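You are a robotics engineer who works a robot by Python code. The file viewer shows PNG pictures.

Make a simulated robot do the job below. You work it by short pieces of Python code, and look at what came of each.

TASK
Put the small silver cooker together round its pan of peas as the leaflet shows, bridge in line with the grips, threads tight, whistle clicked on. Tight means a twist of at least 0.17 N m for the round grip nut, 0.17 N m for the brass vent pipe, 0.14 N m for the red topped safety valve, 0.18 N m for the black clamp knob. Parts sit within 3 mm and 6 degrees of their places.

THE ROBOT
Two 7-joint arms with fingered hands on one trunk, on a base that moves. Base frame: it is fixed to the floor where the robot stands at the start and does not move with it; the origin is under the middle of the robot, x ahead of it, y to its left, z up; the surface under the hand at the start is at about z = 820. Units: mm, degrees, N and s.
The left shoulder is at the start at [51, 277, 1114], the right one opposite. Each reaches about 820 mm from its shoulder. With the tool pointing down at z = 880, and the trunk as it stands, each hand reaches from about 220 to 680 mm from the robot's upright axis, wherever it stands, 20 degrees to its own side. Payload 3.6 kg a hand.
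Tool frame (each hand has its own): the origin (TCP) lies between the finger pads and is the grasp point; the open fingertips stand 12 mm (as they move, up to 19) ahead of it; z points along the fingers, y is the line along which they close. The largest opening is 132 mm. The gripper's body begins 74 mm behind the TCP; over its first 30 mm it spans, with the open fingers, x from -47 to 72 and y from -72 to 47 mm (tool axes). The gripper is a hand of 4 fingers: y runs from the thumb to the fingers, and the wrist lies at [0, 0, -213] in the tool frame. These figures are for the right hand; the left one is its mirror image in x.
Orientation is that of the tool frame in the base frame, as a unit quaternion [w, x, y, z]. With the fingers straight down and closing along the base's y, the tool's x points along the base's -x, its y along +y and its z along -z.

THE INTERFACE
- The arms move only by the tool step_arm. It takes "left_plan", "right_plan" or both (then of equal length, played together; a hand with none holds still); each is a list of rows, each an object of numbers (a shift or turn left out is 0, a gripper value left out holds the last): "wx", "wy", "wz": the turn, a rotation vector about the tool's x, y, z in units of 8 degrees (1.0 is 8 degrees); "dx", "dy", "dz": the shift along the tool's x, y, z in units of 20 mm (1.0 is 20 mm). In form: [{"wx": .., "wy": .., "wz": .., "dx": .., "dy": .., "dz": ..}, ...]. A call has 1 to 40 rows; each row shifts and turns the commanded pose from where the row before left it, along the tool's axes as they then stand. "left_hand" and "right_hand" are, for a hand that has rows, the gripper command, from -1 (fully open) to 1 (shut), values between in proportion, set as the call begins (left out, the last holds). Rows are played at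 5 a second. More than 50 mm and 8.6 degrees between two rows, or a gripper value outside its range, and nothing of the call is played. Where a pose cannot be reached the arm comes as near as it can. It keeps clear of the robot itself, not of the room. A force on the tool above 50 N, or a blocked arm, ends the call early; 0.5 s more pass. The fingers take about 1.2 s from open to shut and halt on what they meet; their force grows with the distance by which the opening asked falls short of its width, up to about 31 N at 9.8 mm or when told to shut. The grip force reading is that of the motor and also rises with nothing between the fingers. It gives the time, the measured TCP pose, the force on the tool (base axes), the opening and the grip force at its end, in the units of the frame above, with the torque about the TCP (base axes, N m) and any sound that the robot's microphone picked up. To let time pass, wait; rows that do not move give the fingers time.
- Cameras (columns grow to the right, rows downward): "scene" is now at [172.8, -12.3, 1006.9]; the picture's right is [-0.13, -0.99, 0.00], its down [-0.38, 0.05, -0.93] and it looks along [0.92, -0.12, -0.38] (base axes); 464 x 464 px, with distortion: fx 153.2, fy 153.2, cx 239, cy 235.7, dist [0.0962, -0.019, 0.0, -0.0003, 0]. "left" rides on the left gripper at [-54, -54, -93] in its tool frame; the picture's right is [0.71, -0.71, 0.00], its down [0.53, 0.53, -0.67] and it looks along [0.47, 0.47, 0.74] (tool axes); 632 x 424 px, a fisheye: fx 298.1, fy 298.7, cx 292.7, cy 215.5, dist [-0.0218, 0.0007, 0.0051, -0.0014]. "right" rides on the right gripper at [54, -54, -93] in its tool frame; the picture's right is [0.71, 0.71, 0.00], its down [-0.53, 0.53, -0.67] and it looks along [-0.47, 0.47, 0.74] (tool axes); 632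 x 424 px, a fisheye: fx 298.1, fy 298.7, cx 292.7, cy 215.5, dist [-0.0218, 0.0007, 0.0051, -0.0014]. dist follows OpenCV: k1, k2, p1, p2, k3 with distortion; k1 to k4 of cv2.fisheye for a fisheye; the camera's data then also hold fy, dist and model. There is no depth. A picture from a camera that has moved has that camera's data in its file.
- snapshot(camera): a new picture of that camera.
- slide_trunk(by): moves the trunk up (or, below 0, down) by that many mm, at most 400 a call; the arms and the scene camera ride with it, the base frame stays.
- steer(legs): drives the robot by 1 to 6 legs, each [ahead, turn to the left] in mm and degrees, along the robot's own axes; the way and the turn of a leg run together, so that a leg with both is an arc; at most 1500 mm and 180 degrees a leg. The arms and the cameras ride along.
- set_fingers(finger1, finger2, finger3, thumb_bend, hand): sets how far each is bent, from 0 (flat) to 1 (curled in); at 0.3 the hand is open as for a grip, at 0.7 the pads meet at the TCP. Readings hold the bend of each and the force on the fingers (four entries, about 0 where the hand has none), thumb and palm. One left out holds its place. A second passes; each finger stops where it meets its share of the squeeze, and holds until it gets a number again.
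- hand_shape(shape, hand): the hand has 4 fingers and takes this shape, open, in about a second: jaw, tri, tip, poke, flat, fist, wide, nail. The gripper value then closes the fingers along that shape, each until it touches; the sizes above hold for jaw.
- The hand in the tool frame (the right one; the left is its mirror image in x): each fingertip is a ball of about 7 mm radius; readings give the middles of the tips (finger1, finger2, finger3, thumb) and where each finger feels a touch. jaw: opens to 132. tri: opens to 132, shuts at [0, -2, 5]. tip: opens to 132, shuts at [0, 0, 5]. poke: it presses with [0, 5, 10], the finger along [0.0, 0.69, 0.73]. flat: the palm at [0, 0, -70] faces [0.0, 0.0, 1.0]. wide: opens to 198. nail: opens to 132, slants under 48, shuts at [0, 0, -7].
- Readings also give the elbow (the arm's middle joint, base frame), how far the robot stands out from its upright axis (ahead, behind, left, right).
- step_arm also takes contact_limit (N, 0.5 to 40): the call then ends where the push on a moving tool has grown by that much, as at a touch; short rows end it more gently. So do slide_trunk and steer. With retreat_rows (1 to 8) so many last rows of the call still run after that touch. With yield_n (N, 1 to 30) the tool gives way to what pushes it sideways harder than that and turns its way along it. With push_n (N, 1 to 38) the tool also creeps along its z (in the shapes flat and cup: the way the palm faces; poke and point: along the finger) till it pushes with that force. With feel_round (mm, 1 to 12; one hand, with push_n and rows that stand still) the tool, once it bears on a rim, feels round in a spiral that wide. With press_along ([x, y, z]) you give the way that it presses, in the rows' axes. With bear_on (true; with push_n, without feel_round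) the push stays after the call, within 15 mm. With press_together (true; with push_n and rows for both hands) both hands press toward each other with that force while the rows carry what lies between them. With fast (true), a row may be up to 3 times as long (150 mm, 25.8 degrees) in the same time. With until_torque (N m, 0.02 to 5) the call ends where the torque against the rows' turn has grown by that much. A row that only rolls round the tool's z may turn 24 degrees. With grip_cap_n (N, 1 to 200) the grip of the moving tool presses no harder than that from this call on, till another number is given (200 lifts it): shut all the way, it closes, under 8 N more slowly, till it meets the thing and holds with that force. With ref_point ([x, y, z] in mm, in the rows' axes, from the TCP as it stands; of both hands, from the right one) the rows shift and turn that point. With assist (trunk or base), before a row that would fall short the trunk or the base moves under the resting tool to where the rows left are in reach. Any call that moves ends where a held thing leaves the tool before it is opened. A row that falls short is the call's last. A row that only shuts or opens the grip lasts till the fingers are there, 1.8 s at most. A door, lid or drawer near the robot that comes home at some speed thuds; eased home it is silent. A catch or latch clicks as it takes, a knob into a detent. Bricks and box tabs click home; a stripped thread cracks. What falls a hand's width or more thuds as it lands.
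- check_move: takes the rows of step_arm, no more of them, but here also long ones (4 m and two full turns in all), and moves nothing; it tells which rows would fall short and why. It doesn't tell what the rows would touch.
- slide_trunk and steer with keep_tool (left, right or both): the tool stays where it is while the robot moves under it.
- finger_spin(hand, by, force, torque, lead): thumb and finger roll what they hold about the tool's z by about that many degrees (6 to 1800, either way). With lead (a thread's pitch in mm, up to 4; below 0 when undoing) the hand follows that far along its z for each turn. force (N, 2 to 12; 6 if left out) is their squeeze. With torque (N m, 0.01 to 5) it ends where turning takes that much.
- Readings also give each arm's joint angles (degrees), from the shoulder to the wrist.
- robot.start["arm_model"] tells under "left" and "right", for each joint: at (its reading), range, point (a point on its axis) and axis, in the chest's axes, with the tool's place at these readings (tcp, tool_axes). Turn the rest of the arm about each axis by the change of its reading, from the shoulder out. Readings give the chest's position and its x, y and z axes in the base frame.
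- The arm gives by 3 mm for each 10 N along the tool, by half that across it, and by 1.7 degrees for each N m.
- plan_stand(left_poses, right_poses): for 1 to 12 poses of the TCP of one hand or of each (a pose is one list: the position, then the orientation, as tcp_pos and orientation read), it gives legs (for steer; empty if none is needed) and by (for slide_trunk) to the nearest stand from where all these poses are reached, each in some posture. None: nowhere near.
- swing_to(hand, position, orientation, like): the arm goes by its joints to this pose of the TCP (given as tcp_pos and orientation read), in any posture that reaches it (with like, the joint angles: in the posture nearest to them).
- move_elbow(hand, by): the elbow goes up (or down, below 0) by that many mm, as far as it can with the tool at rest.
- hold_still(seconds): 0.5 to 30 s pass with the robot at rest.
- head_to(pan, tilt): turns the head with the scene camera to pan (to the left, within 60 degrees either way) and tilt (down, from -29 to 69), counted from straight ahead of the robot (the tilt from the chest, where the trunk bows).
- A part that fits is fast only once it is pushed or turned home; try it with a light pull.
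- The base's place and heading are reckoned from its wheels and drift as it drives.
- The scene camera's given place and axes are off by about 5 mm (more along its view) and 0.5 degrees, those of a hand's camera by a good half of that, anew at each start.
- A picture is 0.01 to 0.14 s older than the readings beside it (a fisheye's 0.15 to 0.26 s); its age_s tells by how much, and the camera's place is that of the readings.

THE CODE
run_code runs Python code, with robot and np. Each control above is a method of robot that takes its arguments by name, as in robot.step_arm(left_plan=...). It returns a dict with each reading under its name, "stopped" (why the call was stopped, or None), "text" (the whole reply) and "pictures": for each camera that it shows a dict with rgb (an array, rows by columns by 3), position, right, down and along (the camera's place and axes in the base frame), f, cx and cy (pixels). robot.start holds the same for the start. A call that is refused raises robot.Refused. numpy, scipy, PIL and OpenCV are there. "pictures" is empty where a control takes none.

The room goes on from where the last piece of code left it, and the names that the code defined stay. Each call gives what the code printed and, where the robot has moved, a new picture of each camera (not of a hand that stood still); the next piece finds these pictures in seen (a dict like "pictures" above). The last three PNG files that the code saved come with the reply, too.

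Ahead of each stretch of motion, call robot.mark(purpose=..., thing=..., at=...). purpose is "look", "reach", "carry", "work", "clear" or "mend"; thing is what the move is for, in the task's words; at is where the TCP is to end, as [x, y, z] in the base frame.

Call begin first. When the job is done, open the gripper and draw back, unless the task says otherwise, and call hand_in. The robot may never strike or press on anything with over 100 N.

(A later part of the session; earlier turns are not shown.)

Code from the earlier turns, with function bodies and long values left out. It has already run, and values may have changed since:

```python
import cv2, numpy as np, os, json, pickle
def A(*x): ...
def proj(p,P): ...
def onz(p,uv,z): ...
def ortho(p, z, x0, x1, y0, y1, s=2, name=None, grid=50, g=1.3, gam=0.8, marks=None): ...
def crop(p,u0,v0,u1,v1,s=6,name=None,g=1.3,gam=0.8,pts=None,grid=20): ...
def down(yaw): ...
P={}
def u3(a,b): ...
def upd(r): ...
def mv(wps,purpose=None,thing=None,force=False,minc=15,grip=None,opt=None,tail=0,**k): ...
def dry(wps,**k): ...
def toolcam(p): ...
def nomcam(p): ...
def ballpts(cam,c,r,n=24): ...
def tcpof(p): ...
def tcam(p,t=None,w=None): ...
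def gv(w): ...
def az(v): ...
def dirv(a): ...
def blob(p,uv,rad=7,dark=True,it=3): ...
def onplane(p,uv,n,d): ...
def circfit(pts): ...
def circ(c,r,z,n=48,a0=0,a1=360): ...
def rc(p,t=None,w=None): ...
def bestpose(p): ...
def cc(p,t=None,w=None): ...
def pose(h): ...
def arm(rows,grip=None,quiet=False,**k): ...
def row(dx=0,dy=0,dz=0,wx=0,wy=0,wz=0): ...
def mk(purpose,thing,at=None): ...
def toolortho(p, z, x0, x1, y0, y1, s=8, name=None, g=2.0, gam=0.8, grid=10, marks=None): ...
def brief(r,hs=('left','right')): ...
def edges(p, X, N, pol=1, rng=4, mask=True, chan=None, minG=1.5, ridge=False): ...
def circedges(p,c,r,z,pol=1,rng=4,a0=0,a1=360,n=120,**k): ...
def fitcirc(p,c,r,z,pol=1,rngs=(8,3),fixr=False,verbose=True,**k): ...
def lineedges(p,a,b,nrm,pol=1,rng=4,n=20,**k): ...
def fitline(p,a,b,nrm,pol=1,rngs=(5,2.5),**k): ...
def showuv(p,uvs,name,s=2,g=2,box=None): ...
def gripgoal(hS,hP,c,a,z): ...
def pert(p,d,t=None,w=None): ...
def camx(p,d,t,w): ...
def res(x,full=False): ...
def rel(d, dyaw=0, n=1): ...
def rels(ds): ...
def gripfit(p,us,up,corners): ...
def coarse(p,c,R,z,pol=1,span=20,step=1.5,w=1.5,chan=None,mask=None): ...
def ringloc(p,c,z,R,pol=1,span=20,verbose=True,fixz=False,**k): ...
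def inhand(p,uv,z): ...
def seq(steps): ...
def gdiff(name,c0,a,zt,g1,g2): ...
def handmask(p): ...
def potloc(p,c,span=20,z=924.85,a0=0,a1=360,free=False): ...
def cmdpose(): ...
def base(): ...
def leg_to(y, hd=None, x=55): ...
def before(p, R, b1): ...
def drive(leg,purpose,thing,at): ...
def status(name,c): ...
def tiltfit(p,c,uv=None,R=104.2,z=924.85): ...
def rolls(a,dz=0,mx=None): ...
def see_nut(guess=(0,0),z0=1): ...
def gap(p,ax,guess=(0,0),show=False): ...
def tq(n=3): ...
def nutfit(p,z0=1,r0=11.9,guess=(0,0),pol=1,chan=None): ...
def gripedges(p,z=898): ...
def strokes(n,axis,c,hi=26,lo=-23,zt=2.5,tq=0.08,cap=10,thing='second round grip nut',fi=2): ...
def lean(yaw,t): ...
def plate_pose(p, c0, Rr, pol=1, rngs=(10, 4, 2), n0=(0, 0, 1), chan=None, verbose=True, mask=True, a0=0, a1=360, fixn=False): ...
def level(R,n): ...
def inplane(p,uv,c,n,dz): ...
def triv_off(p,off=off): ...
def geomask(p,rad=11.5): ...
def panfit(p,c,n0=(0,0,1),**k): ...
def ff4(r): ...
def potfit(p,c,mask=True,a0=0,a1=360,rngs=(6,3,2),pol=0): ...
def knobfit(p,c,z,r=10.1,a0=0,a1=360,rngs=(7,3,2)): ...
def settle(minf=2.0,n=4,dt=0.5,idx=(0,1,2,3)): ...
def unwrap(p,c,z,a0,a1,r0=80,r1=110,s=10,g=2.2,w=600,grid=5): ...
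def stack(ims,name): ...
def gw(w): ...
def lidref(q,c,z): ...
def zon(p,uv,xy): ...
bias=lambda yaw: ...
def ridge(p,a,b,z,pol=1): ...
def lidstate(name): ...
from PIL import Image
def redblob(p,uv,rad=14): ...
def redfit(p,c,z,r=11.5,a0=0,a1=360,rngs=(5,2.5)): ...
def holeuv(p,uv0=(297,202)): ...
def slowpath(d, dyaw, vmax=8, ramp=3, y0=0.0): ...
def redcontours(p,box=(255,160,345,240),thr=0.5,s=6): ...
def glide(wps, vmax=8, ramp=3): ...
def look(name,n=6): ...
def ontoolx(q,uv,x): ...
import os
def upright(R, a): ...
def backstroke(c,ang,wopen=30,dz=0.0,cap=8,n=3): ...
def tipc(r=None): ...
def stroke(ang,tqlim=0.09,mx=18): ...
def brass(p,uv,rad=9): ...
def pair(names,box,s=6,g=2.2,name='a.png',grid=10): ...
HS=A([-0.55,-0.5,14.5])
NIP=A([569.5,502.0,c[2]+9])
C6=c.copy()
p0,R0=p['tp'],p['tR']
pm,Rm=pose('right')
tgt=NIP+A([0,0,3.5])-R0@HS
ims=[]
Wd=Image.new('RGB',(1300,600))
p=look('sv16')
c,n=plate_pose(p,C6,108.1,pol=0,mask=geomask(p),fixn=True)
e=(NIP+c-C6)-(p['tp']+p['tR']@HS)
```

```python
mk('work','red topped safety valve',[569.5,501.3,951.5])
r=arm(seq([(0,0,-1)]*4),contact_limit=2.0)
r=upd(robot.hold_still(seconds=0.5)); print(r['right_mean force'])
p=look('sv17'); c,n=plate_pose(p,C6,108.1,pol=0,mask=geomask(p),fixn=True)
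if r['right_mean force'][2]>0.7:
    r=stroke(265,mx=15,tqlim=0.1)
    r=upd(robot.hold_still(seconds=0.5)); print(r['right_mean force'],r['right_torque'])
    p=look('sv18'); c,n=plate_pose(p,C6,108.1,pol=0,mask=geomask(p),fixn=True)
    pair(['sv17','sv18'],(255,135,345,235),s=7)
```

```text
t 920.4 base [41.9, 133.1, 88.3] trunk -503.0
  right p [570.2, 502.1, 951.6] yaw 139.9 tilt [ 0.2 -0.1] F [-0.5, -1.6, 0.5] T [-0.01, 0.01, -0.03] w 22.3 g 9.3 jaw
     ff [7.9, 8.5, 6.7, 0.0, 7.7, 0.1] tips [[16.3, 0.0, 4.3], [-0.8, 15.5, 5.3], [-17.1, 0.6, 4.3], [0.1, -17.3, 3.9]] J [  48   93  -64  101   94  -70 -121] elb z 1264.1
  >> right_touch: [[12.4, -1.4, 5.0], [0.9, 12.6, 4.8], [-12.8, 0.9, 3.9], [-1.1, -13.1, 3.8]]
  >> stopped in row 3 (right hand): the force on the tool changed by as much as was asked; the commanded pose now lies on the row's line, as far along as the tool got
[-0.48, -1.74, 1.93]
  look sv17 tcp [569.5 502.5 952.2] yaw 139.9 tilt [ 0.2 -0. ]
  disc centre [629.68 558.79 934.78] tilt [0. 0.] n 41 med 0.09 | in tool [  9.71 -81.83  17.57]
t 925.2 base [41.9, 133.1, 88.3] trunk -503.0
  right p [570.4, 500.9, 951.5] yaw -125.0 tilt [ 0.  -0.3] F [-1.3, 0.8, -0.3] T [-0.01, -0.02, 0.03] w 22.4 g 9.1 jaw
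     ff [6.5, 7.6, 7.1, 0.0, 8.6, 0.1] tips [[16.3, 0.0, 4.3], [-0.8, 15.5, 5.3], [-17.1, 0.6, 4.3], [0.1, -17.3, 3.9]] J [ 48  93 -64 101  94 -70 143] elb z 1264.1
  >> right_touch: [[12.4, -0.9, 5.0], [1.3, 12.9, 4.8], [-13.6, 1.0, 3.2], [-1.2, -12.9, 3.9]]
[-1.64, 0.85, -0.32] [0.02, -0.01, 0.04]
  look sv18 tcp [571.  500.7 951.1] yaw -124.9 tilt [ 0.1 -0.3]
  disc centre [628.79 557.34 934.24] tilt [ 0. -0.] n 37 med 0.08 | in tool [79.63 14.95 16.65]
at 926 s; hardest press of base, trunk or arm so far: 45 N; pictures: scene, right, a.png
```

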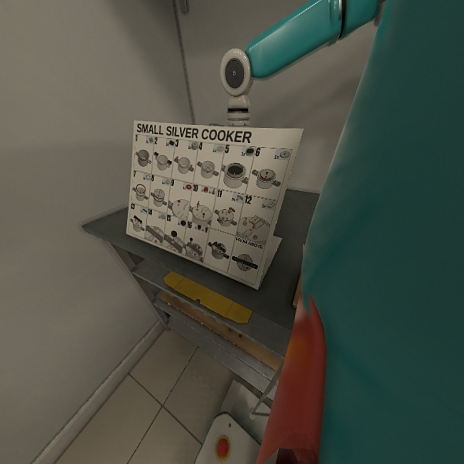

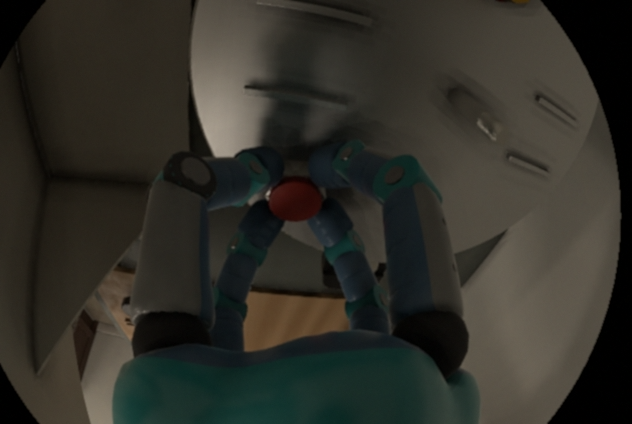

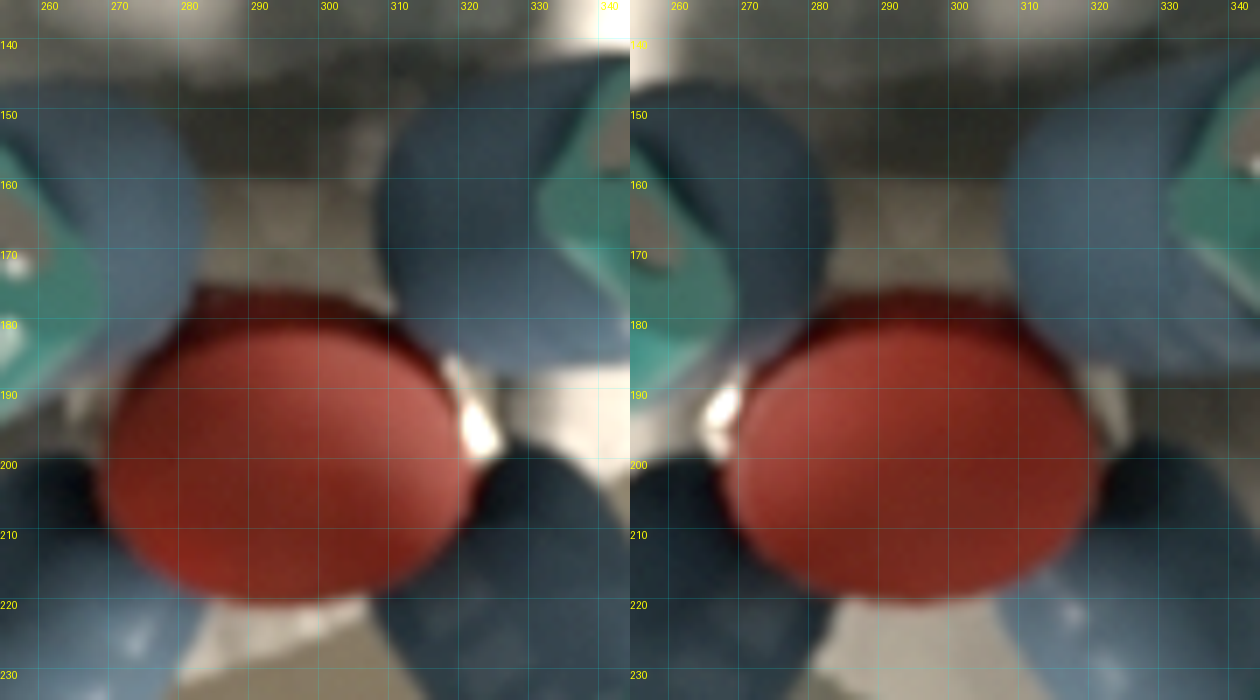

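```python
SC=A([569.7,501.7])
for i in range(2):
    mk('work','red topped safety valve',[569.7,501.7,950.5])
    r=backstroke(SC,270,wopen=34,dz=0.5,cap=9)
    if r['stopped']: break
    r=stroke(270,mx=15,tqlim=0.09)
    st=r['stopped']
    r=upd(robot.hold_still(seconds=0.5)); print(r['right_mean force'],r['right_torque'])
    p=look('sv%d'%(19+i)); c,n=plate_pose(p,C6,108.1,pol=0,mask=geomask(p),fixn=True)
    if st: break
pair(['sv18','sv19']+(['sv20'] if 'sv20' in P else []),(255,135,345,235),s=5)
```

```text
t 931.9 base [41.9, 133.1, 88.3] trunk -503.0
  right p [567.7, 504.1, 951.4] yaw 144.6 tilt [ 0.2 -0.1] F [-0.8, 0.1, 0.0] T [0.01, -0.03, -0.01] w 20.9 g 6.3 jaw
     ff [5.3, 6.1, 4.9, 0.1, 6.6, 0.1] tips [[19.0, -0.4, 5.0], [0.2, 16.8, 4.6], [-13.5, 0.5, 4.8], [-0.6, -17.1, 5.0]] J [  47   92  -63  101   93  -70 -126] elb z 1260.4
  >> left_mean force: [0.08, 0.08, 0.03]
  >> right_mean force: [-0.38, -0.16, 0.51]
  >> right_touch: [[15.4, -1.4, 4.0], [0.9, 13.8, 4.8], [-10.7, 1.0, 4.8], [-0.4, -11.9, 4.9]]
t 936.2 base [41.9, 133.1, 88.4] trunk -503.0
  right p [570.0, 500.0, 950.9] yaw -125.1 tilt [0.1 0.1] F [0.8, 1.5, 1.0] T [0.04, -0.03, 0.05] w 20.1 g 6.7 jaw
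     ff [5.1, 6.9, 4.1, 0.0, 6.6, 0.1] tips [[19.0, -0.4, 5.0], [0.2, 16.8, 4.6], [-13.5, 0.5, 4.8], [-0.6, -17.1, 5.0]] J [ 47  93 -64 102  94 -69 143] elb z 1266.9
  >> right_touch: [[15.6, -1.0, 5.5], [0.0, 11.6, 4.6], [-9.8, 2.0, 5.0], [0.5, -13.0, 4.5]]
[0.75, 1.54, -0.06] [0.01, -0.02, 0.02]
  look sv19 tcp [570.2 499.7 950.7] yaw -125.0 tilt [0.1 0. ]
  disc centre [630.2  558.85 934.76] tilt [ 0. -0.] n 36 med 0.12 | in tool [82.82 15.22 16.08]
t 942.7 base [41.9, 133.1, 88.4] trunk -503.0
  right p [569.9, 502.0, 949.9] yaw 145.0 tilt [ 0.2 -0.2] F [0.6, -0.4, -0.5] T [-0.02, 0.01, -0.01] w 22.0 g 6.6 jaw
     ff [5.9, 6.0, 5.3, 0.0, 5.0, 0.0] tips [[19.0, -0.1, 4.4], [0.2, 14.3, 5.9], [-15.5, -0.3, 5.4], [0.1, -19.0, 4.6]] J [  46   93  -63  101   93  -70 -126] elb z 1263.4
  >> left_mean force: [0.04, -0.03, -0.08]
  >> right_mean force: [0.36, -0.22, 0.19]
  >> right_touch: [[13.3, 0.6, 5.2], [-0.3, 9.6, 6.3], [-9.9, 0.0, 5.2], [-0.4, -13.7, 5.1]]
t 947.0 base [41.9, 133.1, 88.3] trunk -503.0
  right p [571.1, 500.3, 949.9] yaw -125.3 tilt [0.3 0. ] F [-1.4, -2.0, 0.5] T [-0.02, 0.0, 0.02] w 21.0 g 8.5 jaw
     ff [7.2, 8.4, 7.6, 0.0, 7.8, 0.1] tips [[19.0, -0.1, 4.4], [0.2, 14.3, 5.9], [-15.5, -0.3, 5.4], [0.0, -17.9, 5.3]] J [ 47  93 -64 101  94 -69 143] elb z 1266.1
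  >> right_touch: [[14.1, 0.0, 5.4], [-0.4, 10.3, 5.9], [-9.7, 0.3, 4.2], [-0.2, -14.2, 4.6]]
[-0.46, -1.99, -0.09] [-0.05, 0.06, 0.01]
  look sv20 tcp [571.8 500.  949.9] yaw -125.0 tilt [ 0.  -0.1]
  disc centre [629.63 558.48 935.12] tilt [ 0. -0.] n 35 med 0.09 | in tool [81.11 13.84 14.72]
at 947 s; hardest press of base, trunk or arm so far: 45 N; pictures: scene, a.png
```

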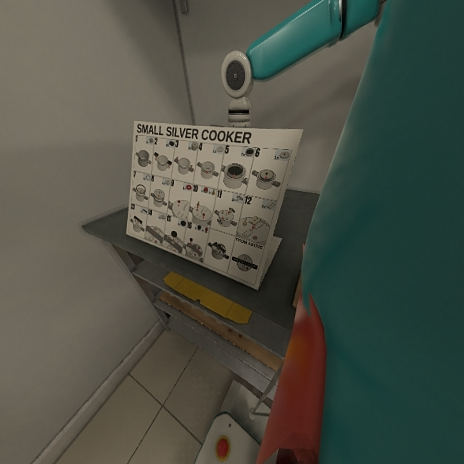

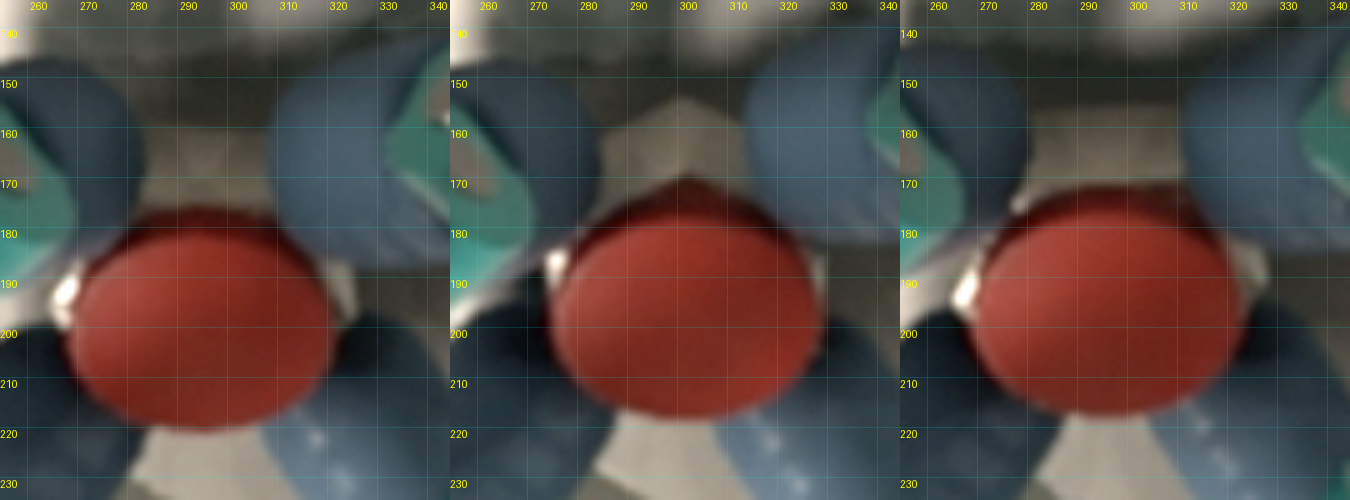

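```python
mk('work','red topped safety valve',[570,501.7,950.3])
r=backstroke(A([570.2,501.0]),270,wopen=34,dz=-0.5,cap=16)
if not r['stopped']:
    r=stroke(270,mx=8,tqlim=0.1)
    tq(2)
    p=look('sv21'); c,n=plate_pose(p,C6,108.1,pol=0,mask=geomask(p),fixn=True)
    crop(p,255,135,345,235,s=6,name='a.png',g=2.2,grid=10)
```

```text
t 953.5 base [41.9, 133.1, 88.3] trunk -503.0
  right p [571.7, 501.6, 951.7] yaw 144.7 tilt [0.4 0. ] F [1.6, 0.7, 0.2] T [0.02, 0.04, 0.01] w 19.7 g 12.9 jaw
     ff [10.6, 9.8, 10.6, 0.0, 12.1, 0.0] tips [[14.9, 0.2, 5.5], [0.2, 15.0, 4.1], [-17.4, 0.0, 5.3], [0.2, -16.3, 4.4]] J [  48   93  -64  101   94  -70 -126] elb z 1266.6
  >> left_mean force: [-0.01, 0.06, -0.06]
  >> right_mean force: [0.21, 0.25, 0.33]
  >> right_touch: [[10.3, -0.4, 5.8], [-0.1, 10.6, 4.5], [-12.5, 0.3, 4.5], [-0.4, -12.8, 5.2]]
t 961.4 base [41.9, 133.1, 88.3] trunk -503.0
  right p [571.4, 503.2, 950.9] yaw -124.7 tilt [-0.2  0.1] F [-0.7, -0.2, 1.0] T [0.05, 0.05, 0.14] w 19.3 g 16.3 jaw
     ff [15.1, 13.7, 15.3, 0.1, 17.1, 0.0] tips [[14.9, 0.2, 5.5], [0.0, 14.5, 3.5], [-17.4, 0.0, 5.3], [0.5, -16.4, 5.2]] J [ 48  93 -64 101  94 -69 143] elb z 1265.2
  >> right_touch: [[10.8, 0.1, 5.7], [0.3, 10.6, 4.9], [-12.8, 0.9, 5.4], [-0.8, -12.9, 5.4]]
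  >> stopped in row 35 (right hand): the torque grew by the amount asked; the commanded pose is now the measured one
  Tz [0.1, 0.11] mean 0.105 F [0.0, 0.8, 1.4] ff [15.0, 13.6, 15.3, 0.1, 17.2, 0.1]
  look sv21 tcp [570.6 503.  950.8] yaw -124.7 tilt [-0.1  0.1]
  disc centre [628.53 558.49 935.08] tilt [ 0. -0.] n 39 med 0.09 | in tool [78.58 16.15 15.82]
at 962 s; hardest press of base, trunk or arm so far: 45 N; pictures: scene, a.png
```

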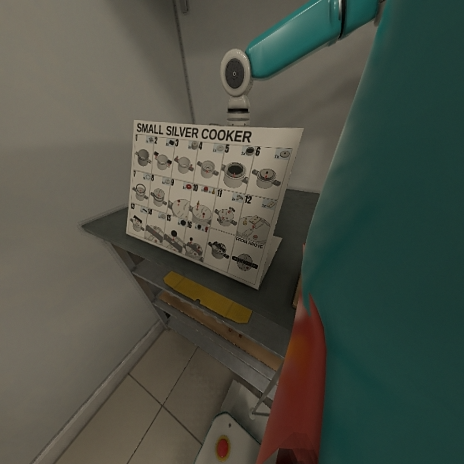

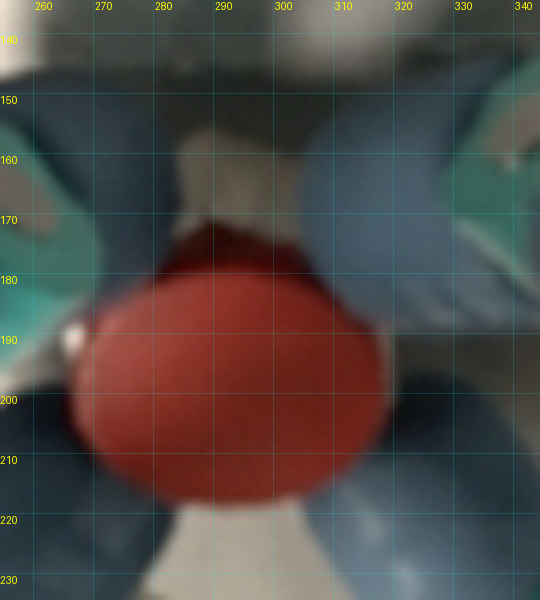

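```python
r=arm([row(wz=1.5)]*8,until_torque=0.13)
tq(4)
p=look('sv22'); c,n=plate_pose(p,C6,108.1,pol=0,mask=geomask(p),fixn=True)
pair(['sv21','sv22'],(255,135,345,235),s=6)
```

```text
t 965.7 base [41.9, 133.1, 88.3] trunk -503.0
  right p [570.9, 503.5, 951.1] yaw -136.2 tilt [0.1 0.1] F [-2.5, 0.4, -0.5] T [0.02, 0.05, 0.17] w 19.3 g 15.8 jaw
     ff [14.5, 13.7, 15.9, 0.1, 17.6, 0.0] tips [[14.6, 0.9, 5.2], [0.0, 14.5, 3.5], [-17.4, 0.0, 5.3], [0.5, -16.4, 5.2]] J [ 48  93 -64 101  94 -69 154] elb z 1264.2
  >> right_touch: [[11.4, 0.6, 5.3], [-0.8, 11.7, 4.9], [-12.7, 0.2, 5.3], [0.4, -12.8, 5.4]]
  Tz [0.23, 0.24, 0.21, 0.23] mean 0.227 F [-1.3, 0.2, -0.1] ff [14.4, 13.7, 15.9, 0.0, 17.6, 0.1]
  look sv22 tcp [570.  503.3 951.1] yaw -136.2 tilt [0.1 0.2]
  disc centre [628.74 557.87 935.02] tilt [-0. -0.] n 40 med 0.08 | in tool [80.11  1.18 16.35]
at 968 s; hardest press of base, trunk or arm so far: 45 N; pictures: scene, right, a.png
```

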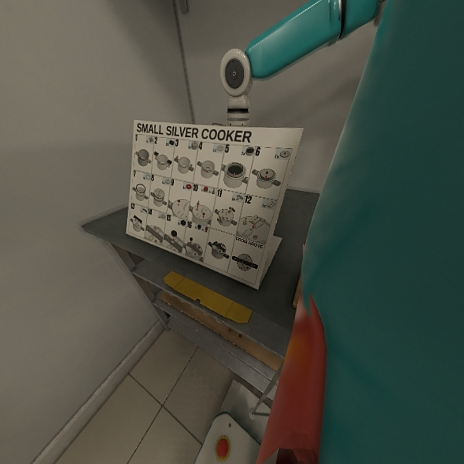

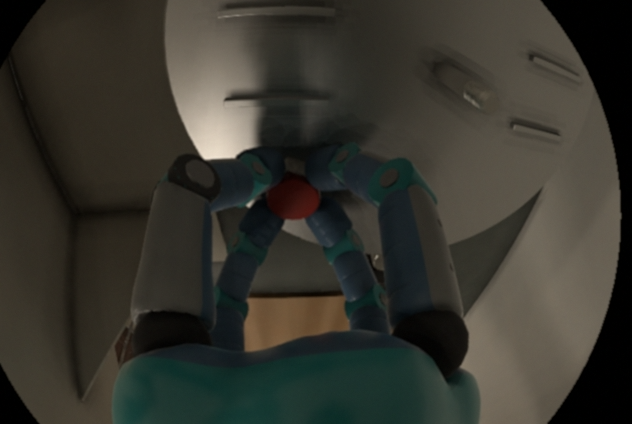

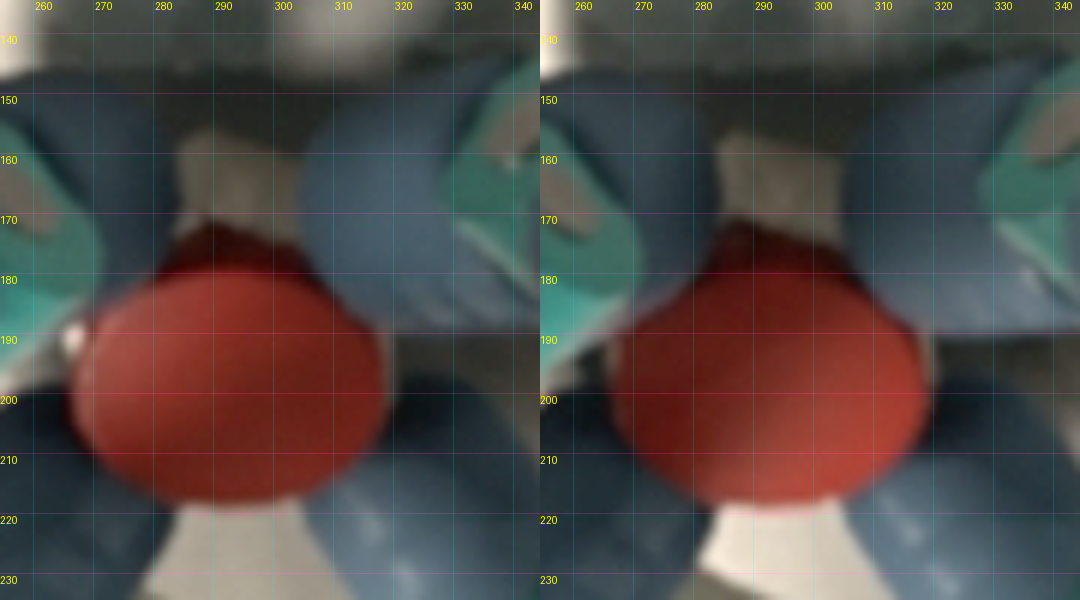

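```python
mk('clear','red topped safety valve',[629,557,1003])
r=arm([row(wz=-1.5)],quiet=True)
r=arm([row()]*4,grip=gv(34),quiet=True)
r=arm(glide([(A([571,503,985]),down(-128)),(A([629,557.5,1003]),down(-45))],vmax=16,ramp=2)+[row()]*2)
p=look('ld0')
c,n=plate_pose(p,C6,108.1,pol=0,mask=geomask(p),fixn=True)
crop(p,0,0,632,424,s=2,name='a.png',g=1.7,grid=100)
```

```text
t 973.7 base [41.9, 133.1, 88.3] trunk -503.0
  right p [628.5, 557.4, 1002.7] yaw -45.2 tilt [ 0.  -0.3] F [0.1, -0.5, 1.1] T [0.0, 0.01, -0.04] w 35.2 g 0.1 jaw
     ff [0.0, 0.1, 0.0, 0.0, 0.1, 0.0] tips [[24.4, 0.5, 5.5], [-0.3, 23.7, 4.7], [-23.7, -0.9, 4.1], [-0.7, -23.7, 4.8]] J [ 55  87 -61  79  97 -82  49] elb z 1254.9
  >> left_mean force: [0.0, 0.3, 0.13]
  >> right_mean force: [-0.29, -0.13, 0.05]
  look ld0 tcp [ 627.9  557.7 1002.6] yaw -45.2 tilt [-0.  -0.2]
  disc centre [627.15 557.05 935.09] tilt [0. 0.] n 55 med 0.08 | in tool [ 0.22 -0.79 67.54]
at 974 s; hardest press of base, trunk or arm so far: 45 N; pictures: scene, right, a.png
```

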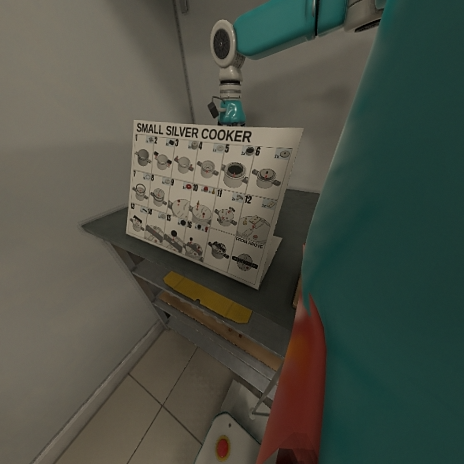

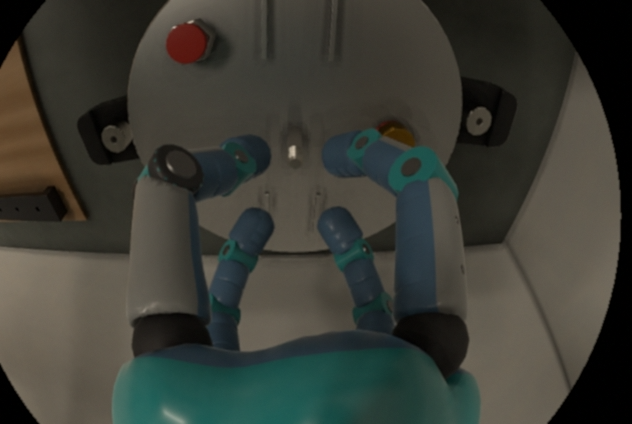

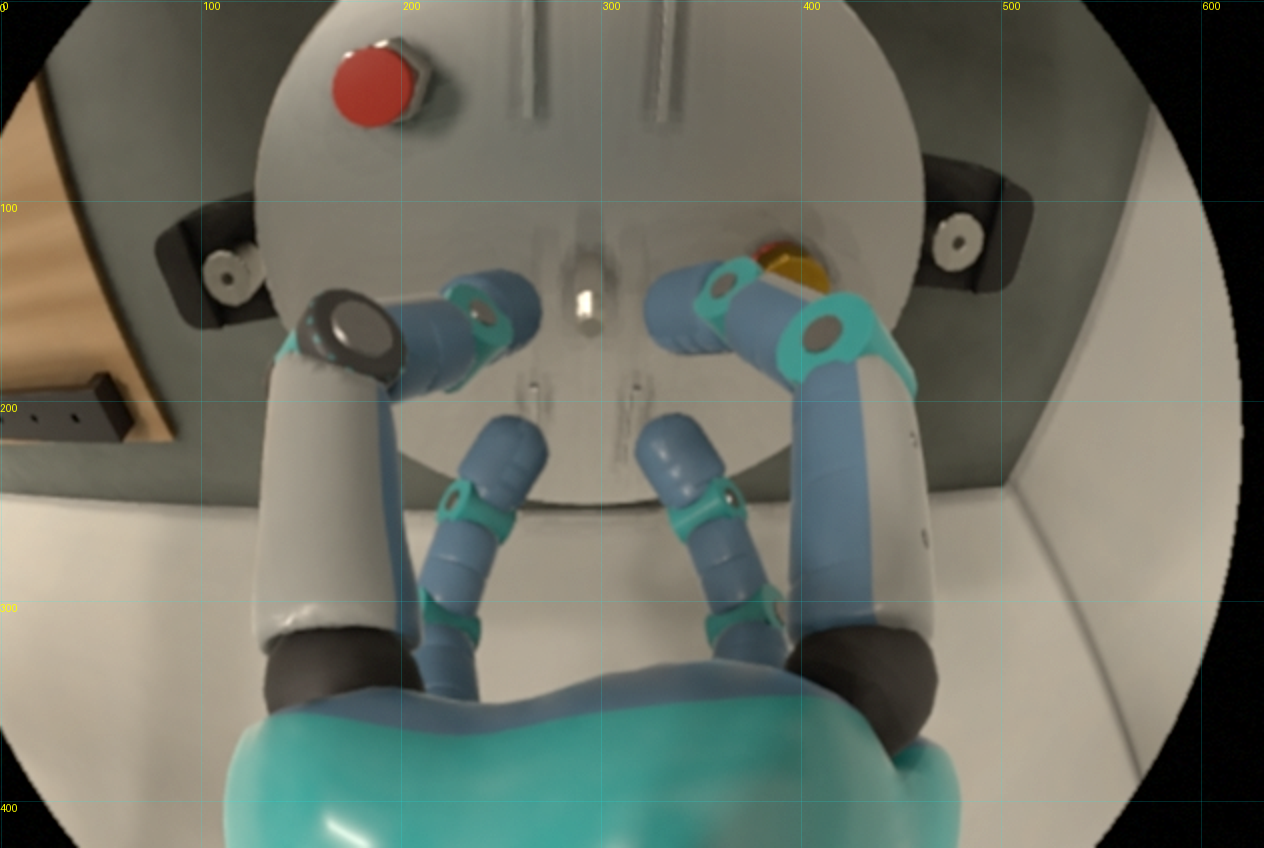

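```python
def lidyaw(p,c,verbose=True,guess=90):
    # rail direction from correlation of cross profiles in a rectified view
    from scipy.ndimage import map_coordinates, gaussian_filter1d
    g=p['rgb'].astype(float).mean(2); m=geomask(p)
    best=[]
    ss=np.r_[np.arange(-83,-48,1.5),np.arange(48,83,1.5)]; tt=np.arange(12,24,0.25)
    for a in np.arange(guess-6,guess+6.01,0.2):
        u=dirv(a-90); v=dirv(a); sc=0
        for sg in (1,-1):
            Q=c+ss[:,None,None]*u+sg*tt[None,:,None]*v+A([0,0,3.0])
            uv=proj(p,Q.reshape(-1,3)).reshape(len(ss),len(tt),2)
            ok=(uv[...,0]>2)&(uv[...,0]<629)&(uv[...,1]>2)&(uv[...,1]<421)
            I=map_coordinates(g,[uv[...,1],uv[...,0]],order=1,mode='nearest')
            rgbm=np.stack([map_coordinates(p['rgb'][...,k].astype(float),[uv[...,1],uv[...,0]],order=1,mode='nearest') for k in range(3)],-1)
            ok&=(rgbm[...,2]<rgbm[...,0]*1.02)
            G=np.abs(np.gradient(I,axis=1))/I.mean(); rowok=ok.all(1)
            sc+=(G[rowok].sum(0)**2).sum()
        best.append((sc,a))
    return max(best)[1]
p=P['ld0']
n2=onz(p,blob(p,(113,138.5),rad=4),c[2]-23.5); n1=onz(p,blob(p,(478.5,121),rad=4),c[2]-23.5); print('nuts',n1,n2,'axis',az(n1-n2),np.linalg.norm(n1-n2),'mid',(n1+n2)/2,'lid',c)
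print('lid yaw',lidyaw(p,c))
vv=onz(p,(185.5,43.2),c[2]+14.5); print('valve',vv,az(vv-c),np.linalg.norm((vv-c)[:2]))
ortho(p,c[2]+3,530,730,500,620,s=6,name='a.png',grid=10,g=2)
```

```text
nuts [620.68 697.04 911.59] [635.8  415.35 911.59] axis 93.07132213804213 282.09899818639195 mid [628.24 556.19 911.59] lid [627.15 557.05 935.09]
lid yaw 87.60000000000005
valve [567.91 502.98 949.59] -137.6132460128811 80.2033254520881
at 974 s; hardest press of base, trunk or arm so far: 45 N; pictures: a.png
```

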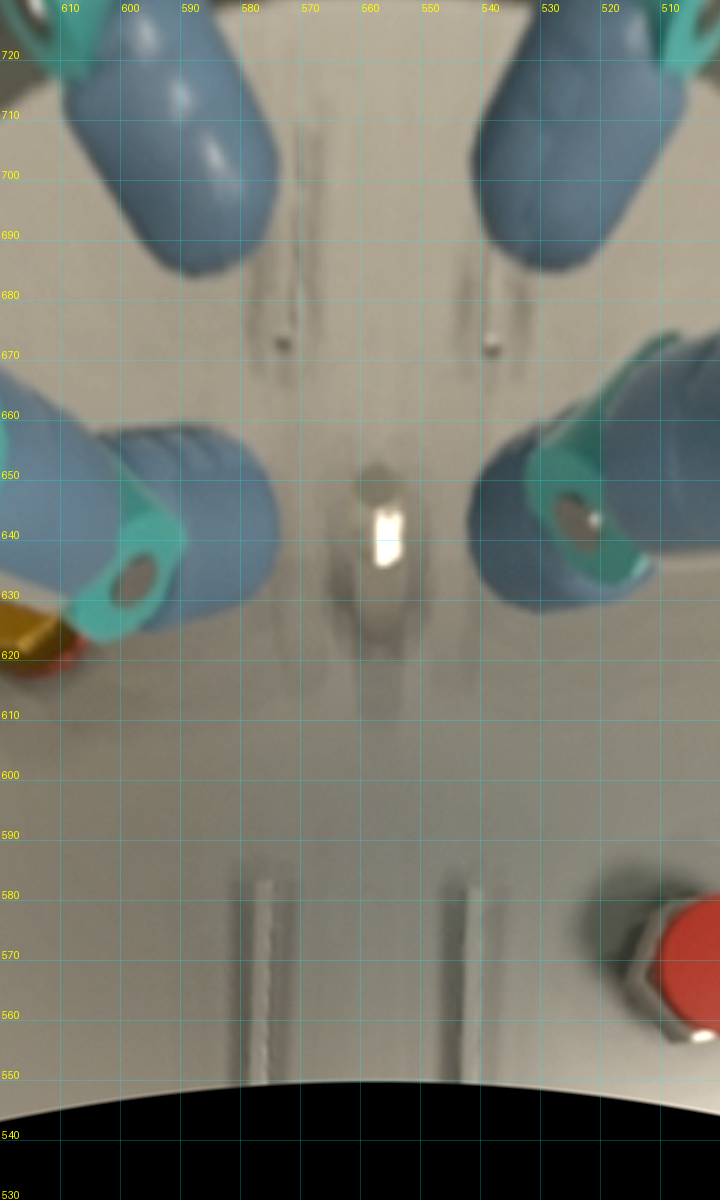

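```python
tgt=A([628.4,557.0,c[2]+23]); pm,Rm=pose('right')
mk('mend','lid in line with the grips',tgt)
r=arm(glide([(tgt+(pm-p['tp']),Rm)],vmax=12,ramp=2)+[row()]*2,grip=gv(22),contact_limit=4)
p=look('ld1'); c,n=plate_pose(p,c,108.1,pol=0,mask=geomask(p),fixn=True)
crop(p,230,130,360,260,s=6,name='a.png',g=2,grid=10)
```

```text
t 976.1 base [41.9, 133.1, 88.3] trunk -503.0
  right p [628.9, 555.8, 958.1] yaw -45.3 tilt [ 0.  -0.3] F [0.5, -0.3, 0.3] T [0.01, 0.0, 0.0] w 22.3 g 0.0 jaw
     ff [0.0, 0.0, 0.0, 0.0, 0.1, 0.1] tips [[16.6, -0.2, 5.4], [-0.3, 18.1, 5.0], [-17.6, 0.2, 5.3], [0.3, -18.6, 5.4]] J [ 51  84 -62  78  95 -77  49] elb z 1235.5
  >> left_mean force: [0.01, 0.26, -0.37]
  >> right_mean force: [0.17, 0.42, -0.08]
  look ld1 tcp [627.4 556.3 958.8] yaw -45.3 tilt [ 0.  -0.2]
  disc centre [628.34 556.96 934.27] tilt [-0.  0.] n 68 med 0.12 | in tool [-0.16  1.17 24.49]
at 976 s; hardest press of base, trunk or arm so far: 45 N; pictures: scene, right, a.png
```

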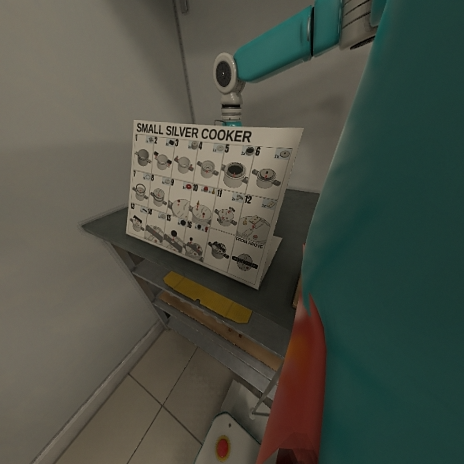

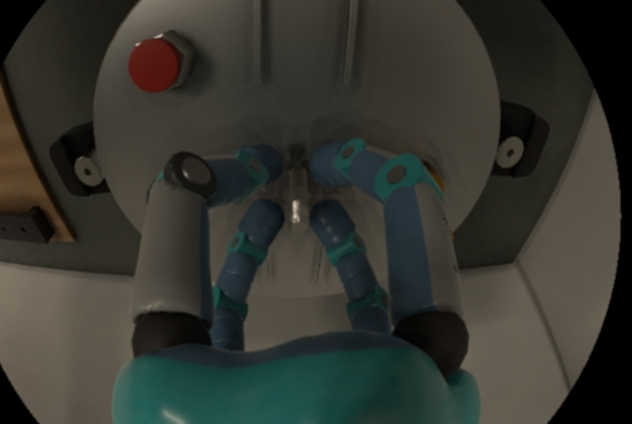

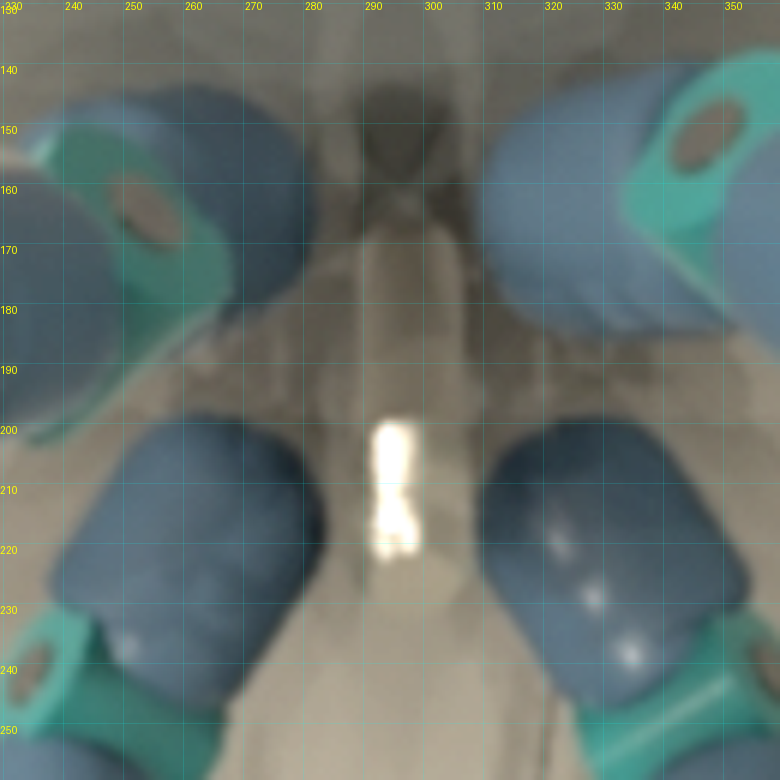

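```python
r=arm(seq([(1.6,0.6,0)])+[row()],quiet=True)
r=arm([row()]*3,grip=1,grip_cap_n=16)
r=settle(5)
p=look('ld2'); c2,n=plate_pose(p,c,108.1,pol=0,mask=geomask(p),fixn=False); print(lidyaw(p,c2))
mk('mend','lid in line with the grips',pose('right')[0]+A([0,0,3]))
r=arm(seq([(0,0,1.5),(0,0,1.5)])+[row()]*3)
p=look('ld3'); c3,n=plate_pose(p,c,108.1,pol=0,mask=geomask(p),fixn=False); print(lidyaw(p,c3))
```

```text
t 978.1 base [41.9, 133.1, 88.3] trunk -503.0
  right p [628.8, 556.1, 958.1] yaw -45.3 tilt [ 0.  -0.3] F [0.2, -0.4, 0.6] T [0.01, -0.01, -0.05] w 4.1 g 11.0 jaw
     ff [11.0, 11.3, 11.6, 0.0, 9.3, 0.0] tips [[7.1, 0.7, 4.4], [0.1, 7.2, 5.4], [-8.2, 0.3, 4.4], [0.3, -7.1, 3.4]] J [ 51  84 -62  78  95 -77  48] elb z 1237.9
  >> left_mean force: [0.05, 0.11, -0.01]
  >> right_mean force: [-0.21, -0.27, 0.33]
  >> right_touch: [[2.9, 0.3, 4.8], [0.2, 4.3, 5.3], [-3.9, 0.3, 5.2], [-0.2, -3.3, 3.9]]
  t 978.6 ff [10.7 11.2 11.4  9.4] w 4.1 g 10.7 F [0.06, -0.46, -0.02] tips [[7.1, 0.7, 4.4], [0.1, 7.2, 5.4], [-8.2, 0.3, 4.4], [0.3, -7.1, 3.4]]
  look ld2 tcp [628.5 557.  958.1] yaw -45.3 tilt [ 0.  -0.2]
  disc centre [627.64 556.71 934.82] tilt [0. 0.] n 71 med 0.07 | in tool [ 0.51 -0.73 23.26]
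87.60000000000005
t 979.7 base [41.9, 133.1, 88.3] trunk -503.0
  right p [629.0, 555.4, 959.6] yaw -45.3 tilt [ 0.  -0.3] F [0.8, -0.3, -5.0] T [0.04, -0.04, -0.01] w 4.3 g 16.2 jaw
     ff [13.9, 14.8, 14.8, 0.0, 12.9, 0.0] tips [[7.1, 0.7, 4.4], [0.1, 7.2, 5.4], [-8.2, 0.3, 4.4], [0.3, -7.1, 3.4]] J [ 51  84 -62  78  95 -77  49] elb z 1237.4
  >> left_mean force: [-0.01, -0.32, 0.02]
  >> right_mean force: [0.06, -0.08, -4.09]
  >> right_touch: [[3.7, 0.0, 5.8], [0.5, 4.6, 5.1], [-4.5, -0.1, 5.2], [0.0, -2.2, 4.4]]
  look ld3 tcp [628.6 555.9 959.4] yaw -45.3 tilt [ 0.  -0.3]
  disc centre [627.83 555.55 935.86] tilt [-0.3  0.5] n 71 med 0.11 | in tool [ 0.42 -0.75 23.58]
88.40000000000006
at 980 s; hardest press of base, trunk or arm so far: 45 N; pictures: scene, right
```

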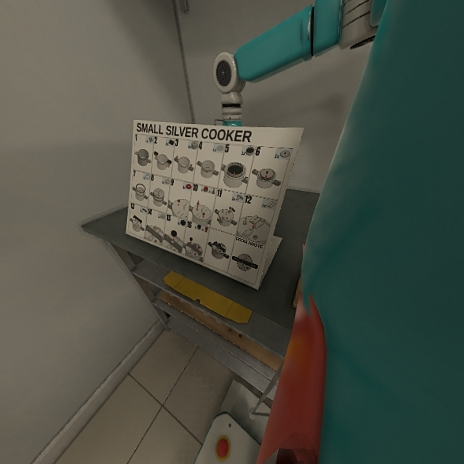

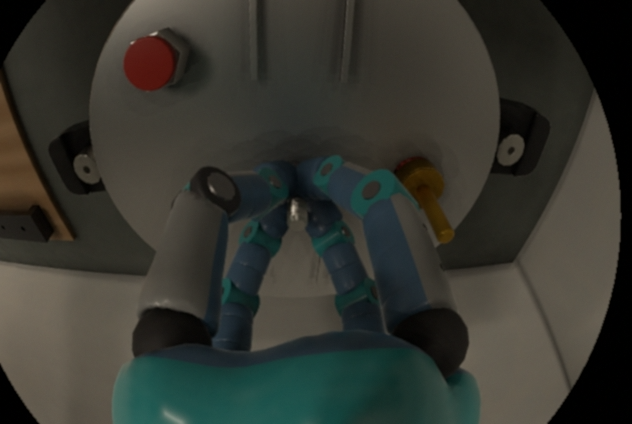

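```python
r=arm(seq([(0.1,0.15,0,1.1)]*5)+[row()]*2,until_torque=0.15)
p=look('ld4'); c4,n=plate_pose(p,c,108.1,pol=0,mask=geomask(p),fixn=False); print('lid yaw',lidyaw(p,c4,guess=92))
def nuts(p,c,ax=93):
    o=[]
    for sg in (1,-1):
        uv=proj(p,c+sg*141*dirv(ax)+A([0,0,-23.5])); uv=blob(p,uv,rad=4); o.append(onz(p,uv,c[2]-23.5))
    print('nuts',o[0].round(1),o[1].round(1),'axis %.1f'%az(o[0]-o[1]),'len %.1f'%np.linalg.norm(o[0]-o[1]),'mid',((o[0]+o[1])/2).round(1)); return o
o=nuts(p,A([628.2,556.2,935]))
crop(p,0,0,632,424,s=2,name='a.png',g=1.7,grid=100,pts=[o[0],o[1]])
```

```text
t 981.2 base [41.9, 133.1, 88.3] trunk -503.0
  right p [630.5, 556.7, 959.6] yaw -39.4 tilt [ 0.  -0.3] F [0.5, -0.6, -3.7] T [0.02, 0.02, -0.02] w 4.4 g 16.1 jaw
     ff [13.9, 14.7, 15.0, 0.0, 13.0, 0.1] tips [[7.1, 0.7, 4.4], [0.1, 7.2, 5.4], [-8.2, 0.3, 4.4], [0.3, -7.1, 3.4]] J [ 51  84 -61  78  95 -77  42] elb z 1236.8
  >> left_mean force: [0.46, -0.08, -0.14]
  >> right_mean force: [0.58, -0.19, -4.01]
  >> right_touch: [[5.0, -0.3, 5.5], [0.3, 4.8, 5.1], [-4.5, -0.2, 4.4], [0.6, -2.8, 4.0]]
  look ld4 tcp [629.8 557.  959.8] yaw -39.4 tilt [ 0.  -0.1]
  disc centre [628.83 556.31 936.31] tilt [-0.7  0.9] n 70 med 0.08 | in tool [ 0.35 -1.12 23.47]
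lid yaw 93.80000000000011
nuts [621.4 695.3 911.5] [636.5 413.5 911.5] axis 93.1 len 282.2 mid [628.9 554.4 911.5]
at 981 s; hardest press of base, trunk or arm so far: 45 N; pictures: scene, right, a.png
```

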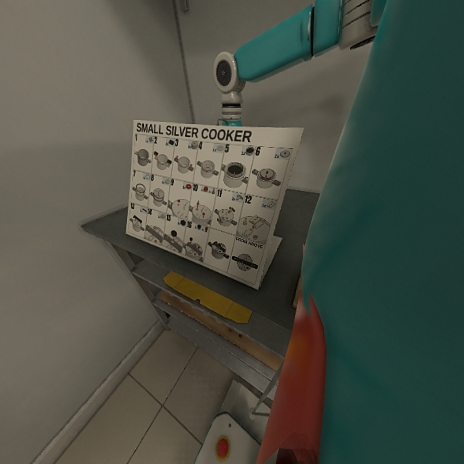

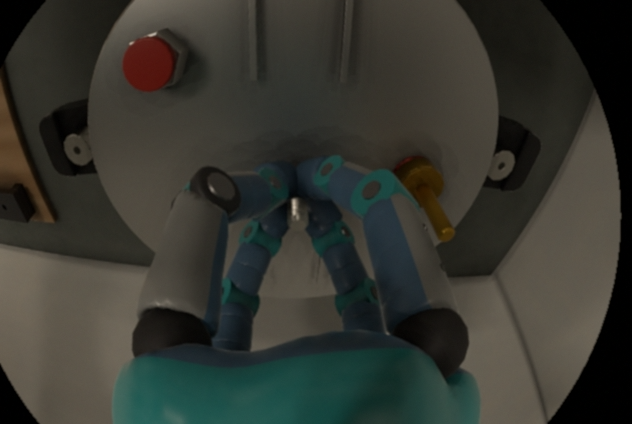

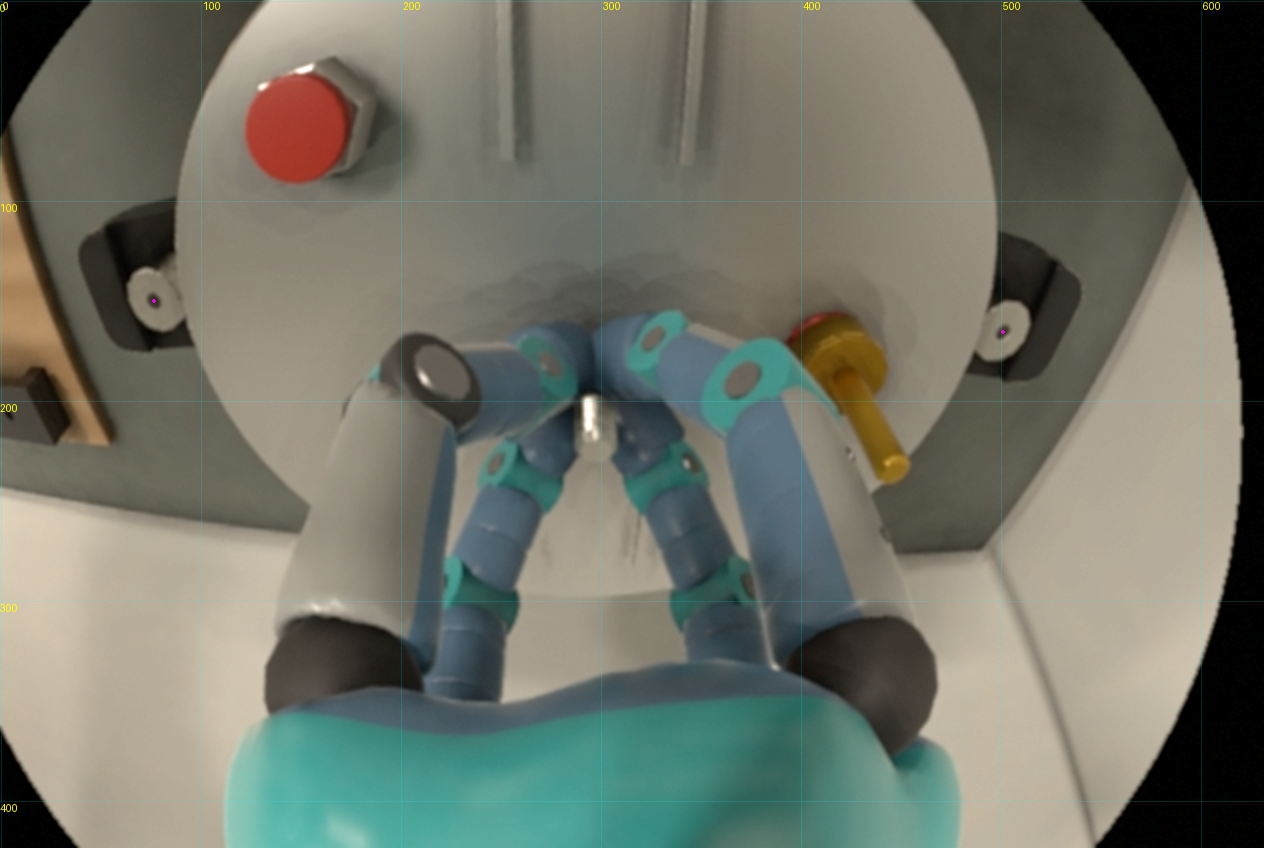

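```python
r=arm(seq([(0,-0.5,-0.8),(0,-0.4,-0.9),(0,0,-0.9),(0,0,-0.9)])+[row()]*3)
if r['right_mean force'][2]<-1: r=arm(seq([(0,0,-0.9)])+[row()]*3)
mk('clear','lid',[640,520,1010])
r=arm([row()]*4,grip=gv(24))
p=look('ld5'); c5,n=plate_pose(p,c,108.1,pol=0,mask=geomask(p),fixn=False); c5,n=plate_pose(p,c,108.1,pol=0,mask=geomask(p),fixn=True); print('lid yaw',lidyaw(p,c5,guess=92))
o=nuts(p,c5)
```

```text
t 982.9 base [41.9, 133.1, 88.3] trunk -503.0
  right p [629.0, 556.4, 958.4] yaw -39.4 tilt [-0.  -0.1] F [-0.8, -0.2, 0.0] T [-0.01, 0.02, 0.02] w 3.5 g 11.7 jaw
     ff [11.1, 10.3, 10.7, 0.0, 9.6, 0.0] tips [[7.1, 0.7, 4.4], [0.1, 7.2, 5.4], [-8.2, 0.3, 4.4], [0.1, -7.7, 5.0]] J [ 51  84 -61  78  95 -77  42] elb z 1236.3
  >> left_mean force: [0.01, 0.23, 0.21]
  >> right_mean force: [-1.33, -0.33, 0.25]
  >> right_touch: [[4.1, -0.2, 5.1], [-0.1, 4.4, 5.7], [-4.2, -0.6, 5.2], [-0.7, -3.1, 5.3]]
t 984.7 base [41.9, 133.1, 88.3] trunk -503.0
  right p [632.1, 557.8, 957.4] yaw -39.4 tilt [-0.  -0.1] F [0.7, -0.8, 0.6] T [0.01, 0.01, 0.0] w 24.0 g 0.0 jaw
     ff [0.0, 0.0, 0.0, 0.0, 0.0, 0.0] tips [[19.1, 1.1, 6.1], [0.2, 19.9, 5.7], [-19.6, 1.2, 5.7], [0.1, -19.3, 5.1]] J [ 51  84 -61  78  95 -76  42] elb z 1238.1
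  >> left_mean force: [0.02, 0.15, 0.22]
  >> right_mean force: [-0.48, -0.11, 0.06]
  look ld5 tcp [630.1 557.4 957.6] yaw -39.4 tilt [0. 0.]
  disc centre [628.54 557.9  934.73] tilt [-0.1 -0.1] n 66 med 0.09 | in tool [ 1.51 -0.66 22.89]
  disc centre [628.74 558.   934.78] tilt [-0. -0.] n 67 med 0.10 | in tool [ 1.42 -0.46 22.84]
lid yaw 94.60000000000012
nuts [622.3 697.7 911.3] [637.  414.6 911.3] axis 93.0 len 283.5 mid [629.6 556.2 911.3]
at 985 s; hardest press of base, trunk or arm so far: 45 N; pictures: scene, right
```

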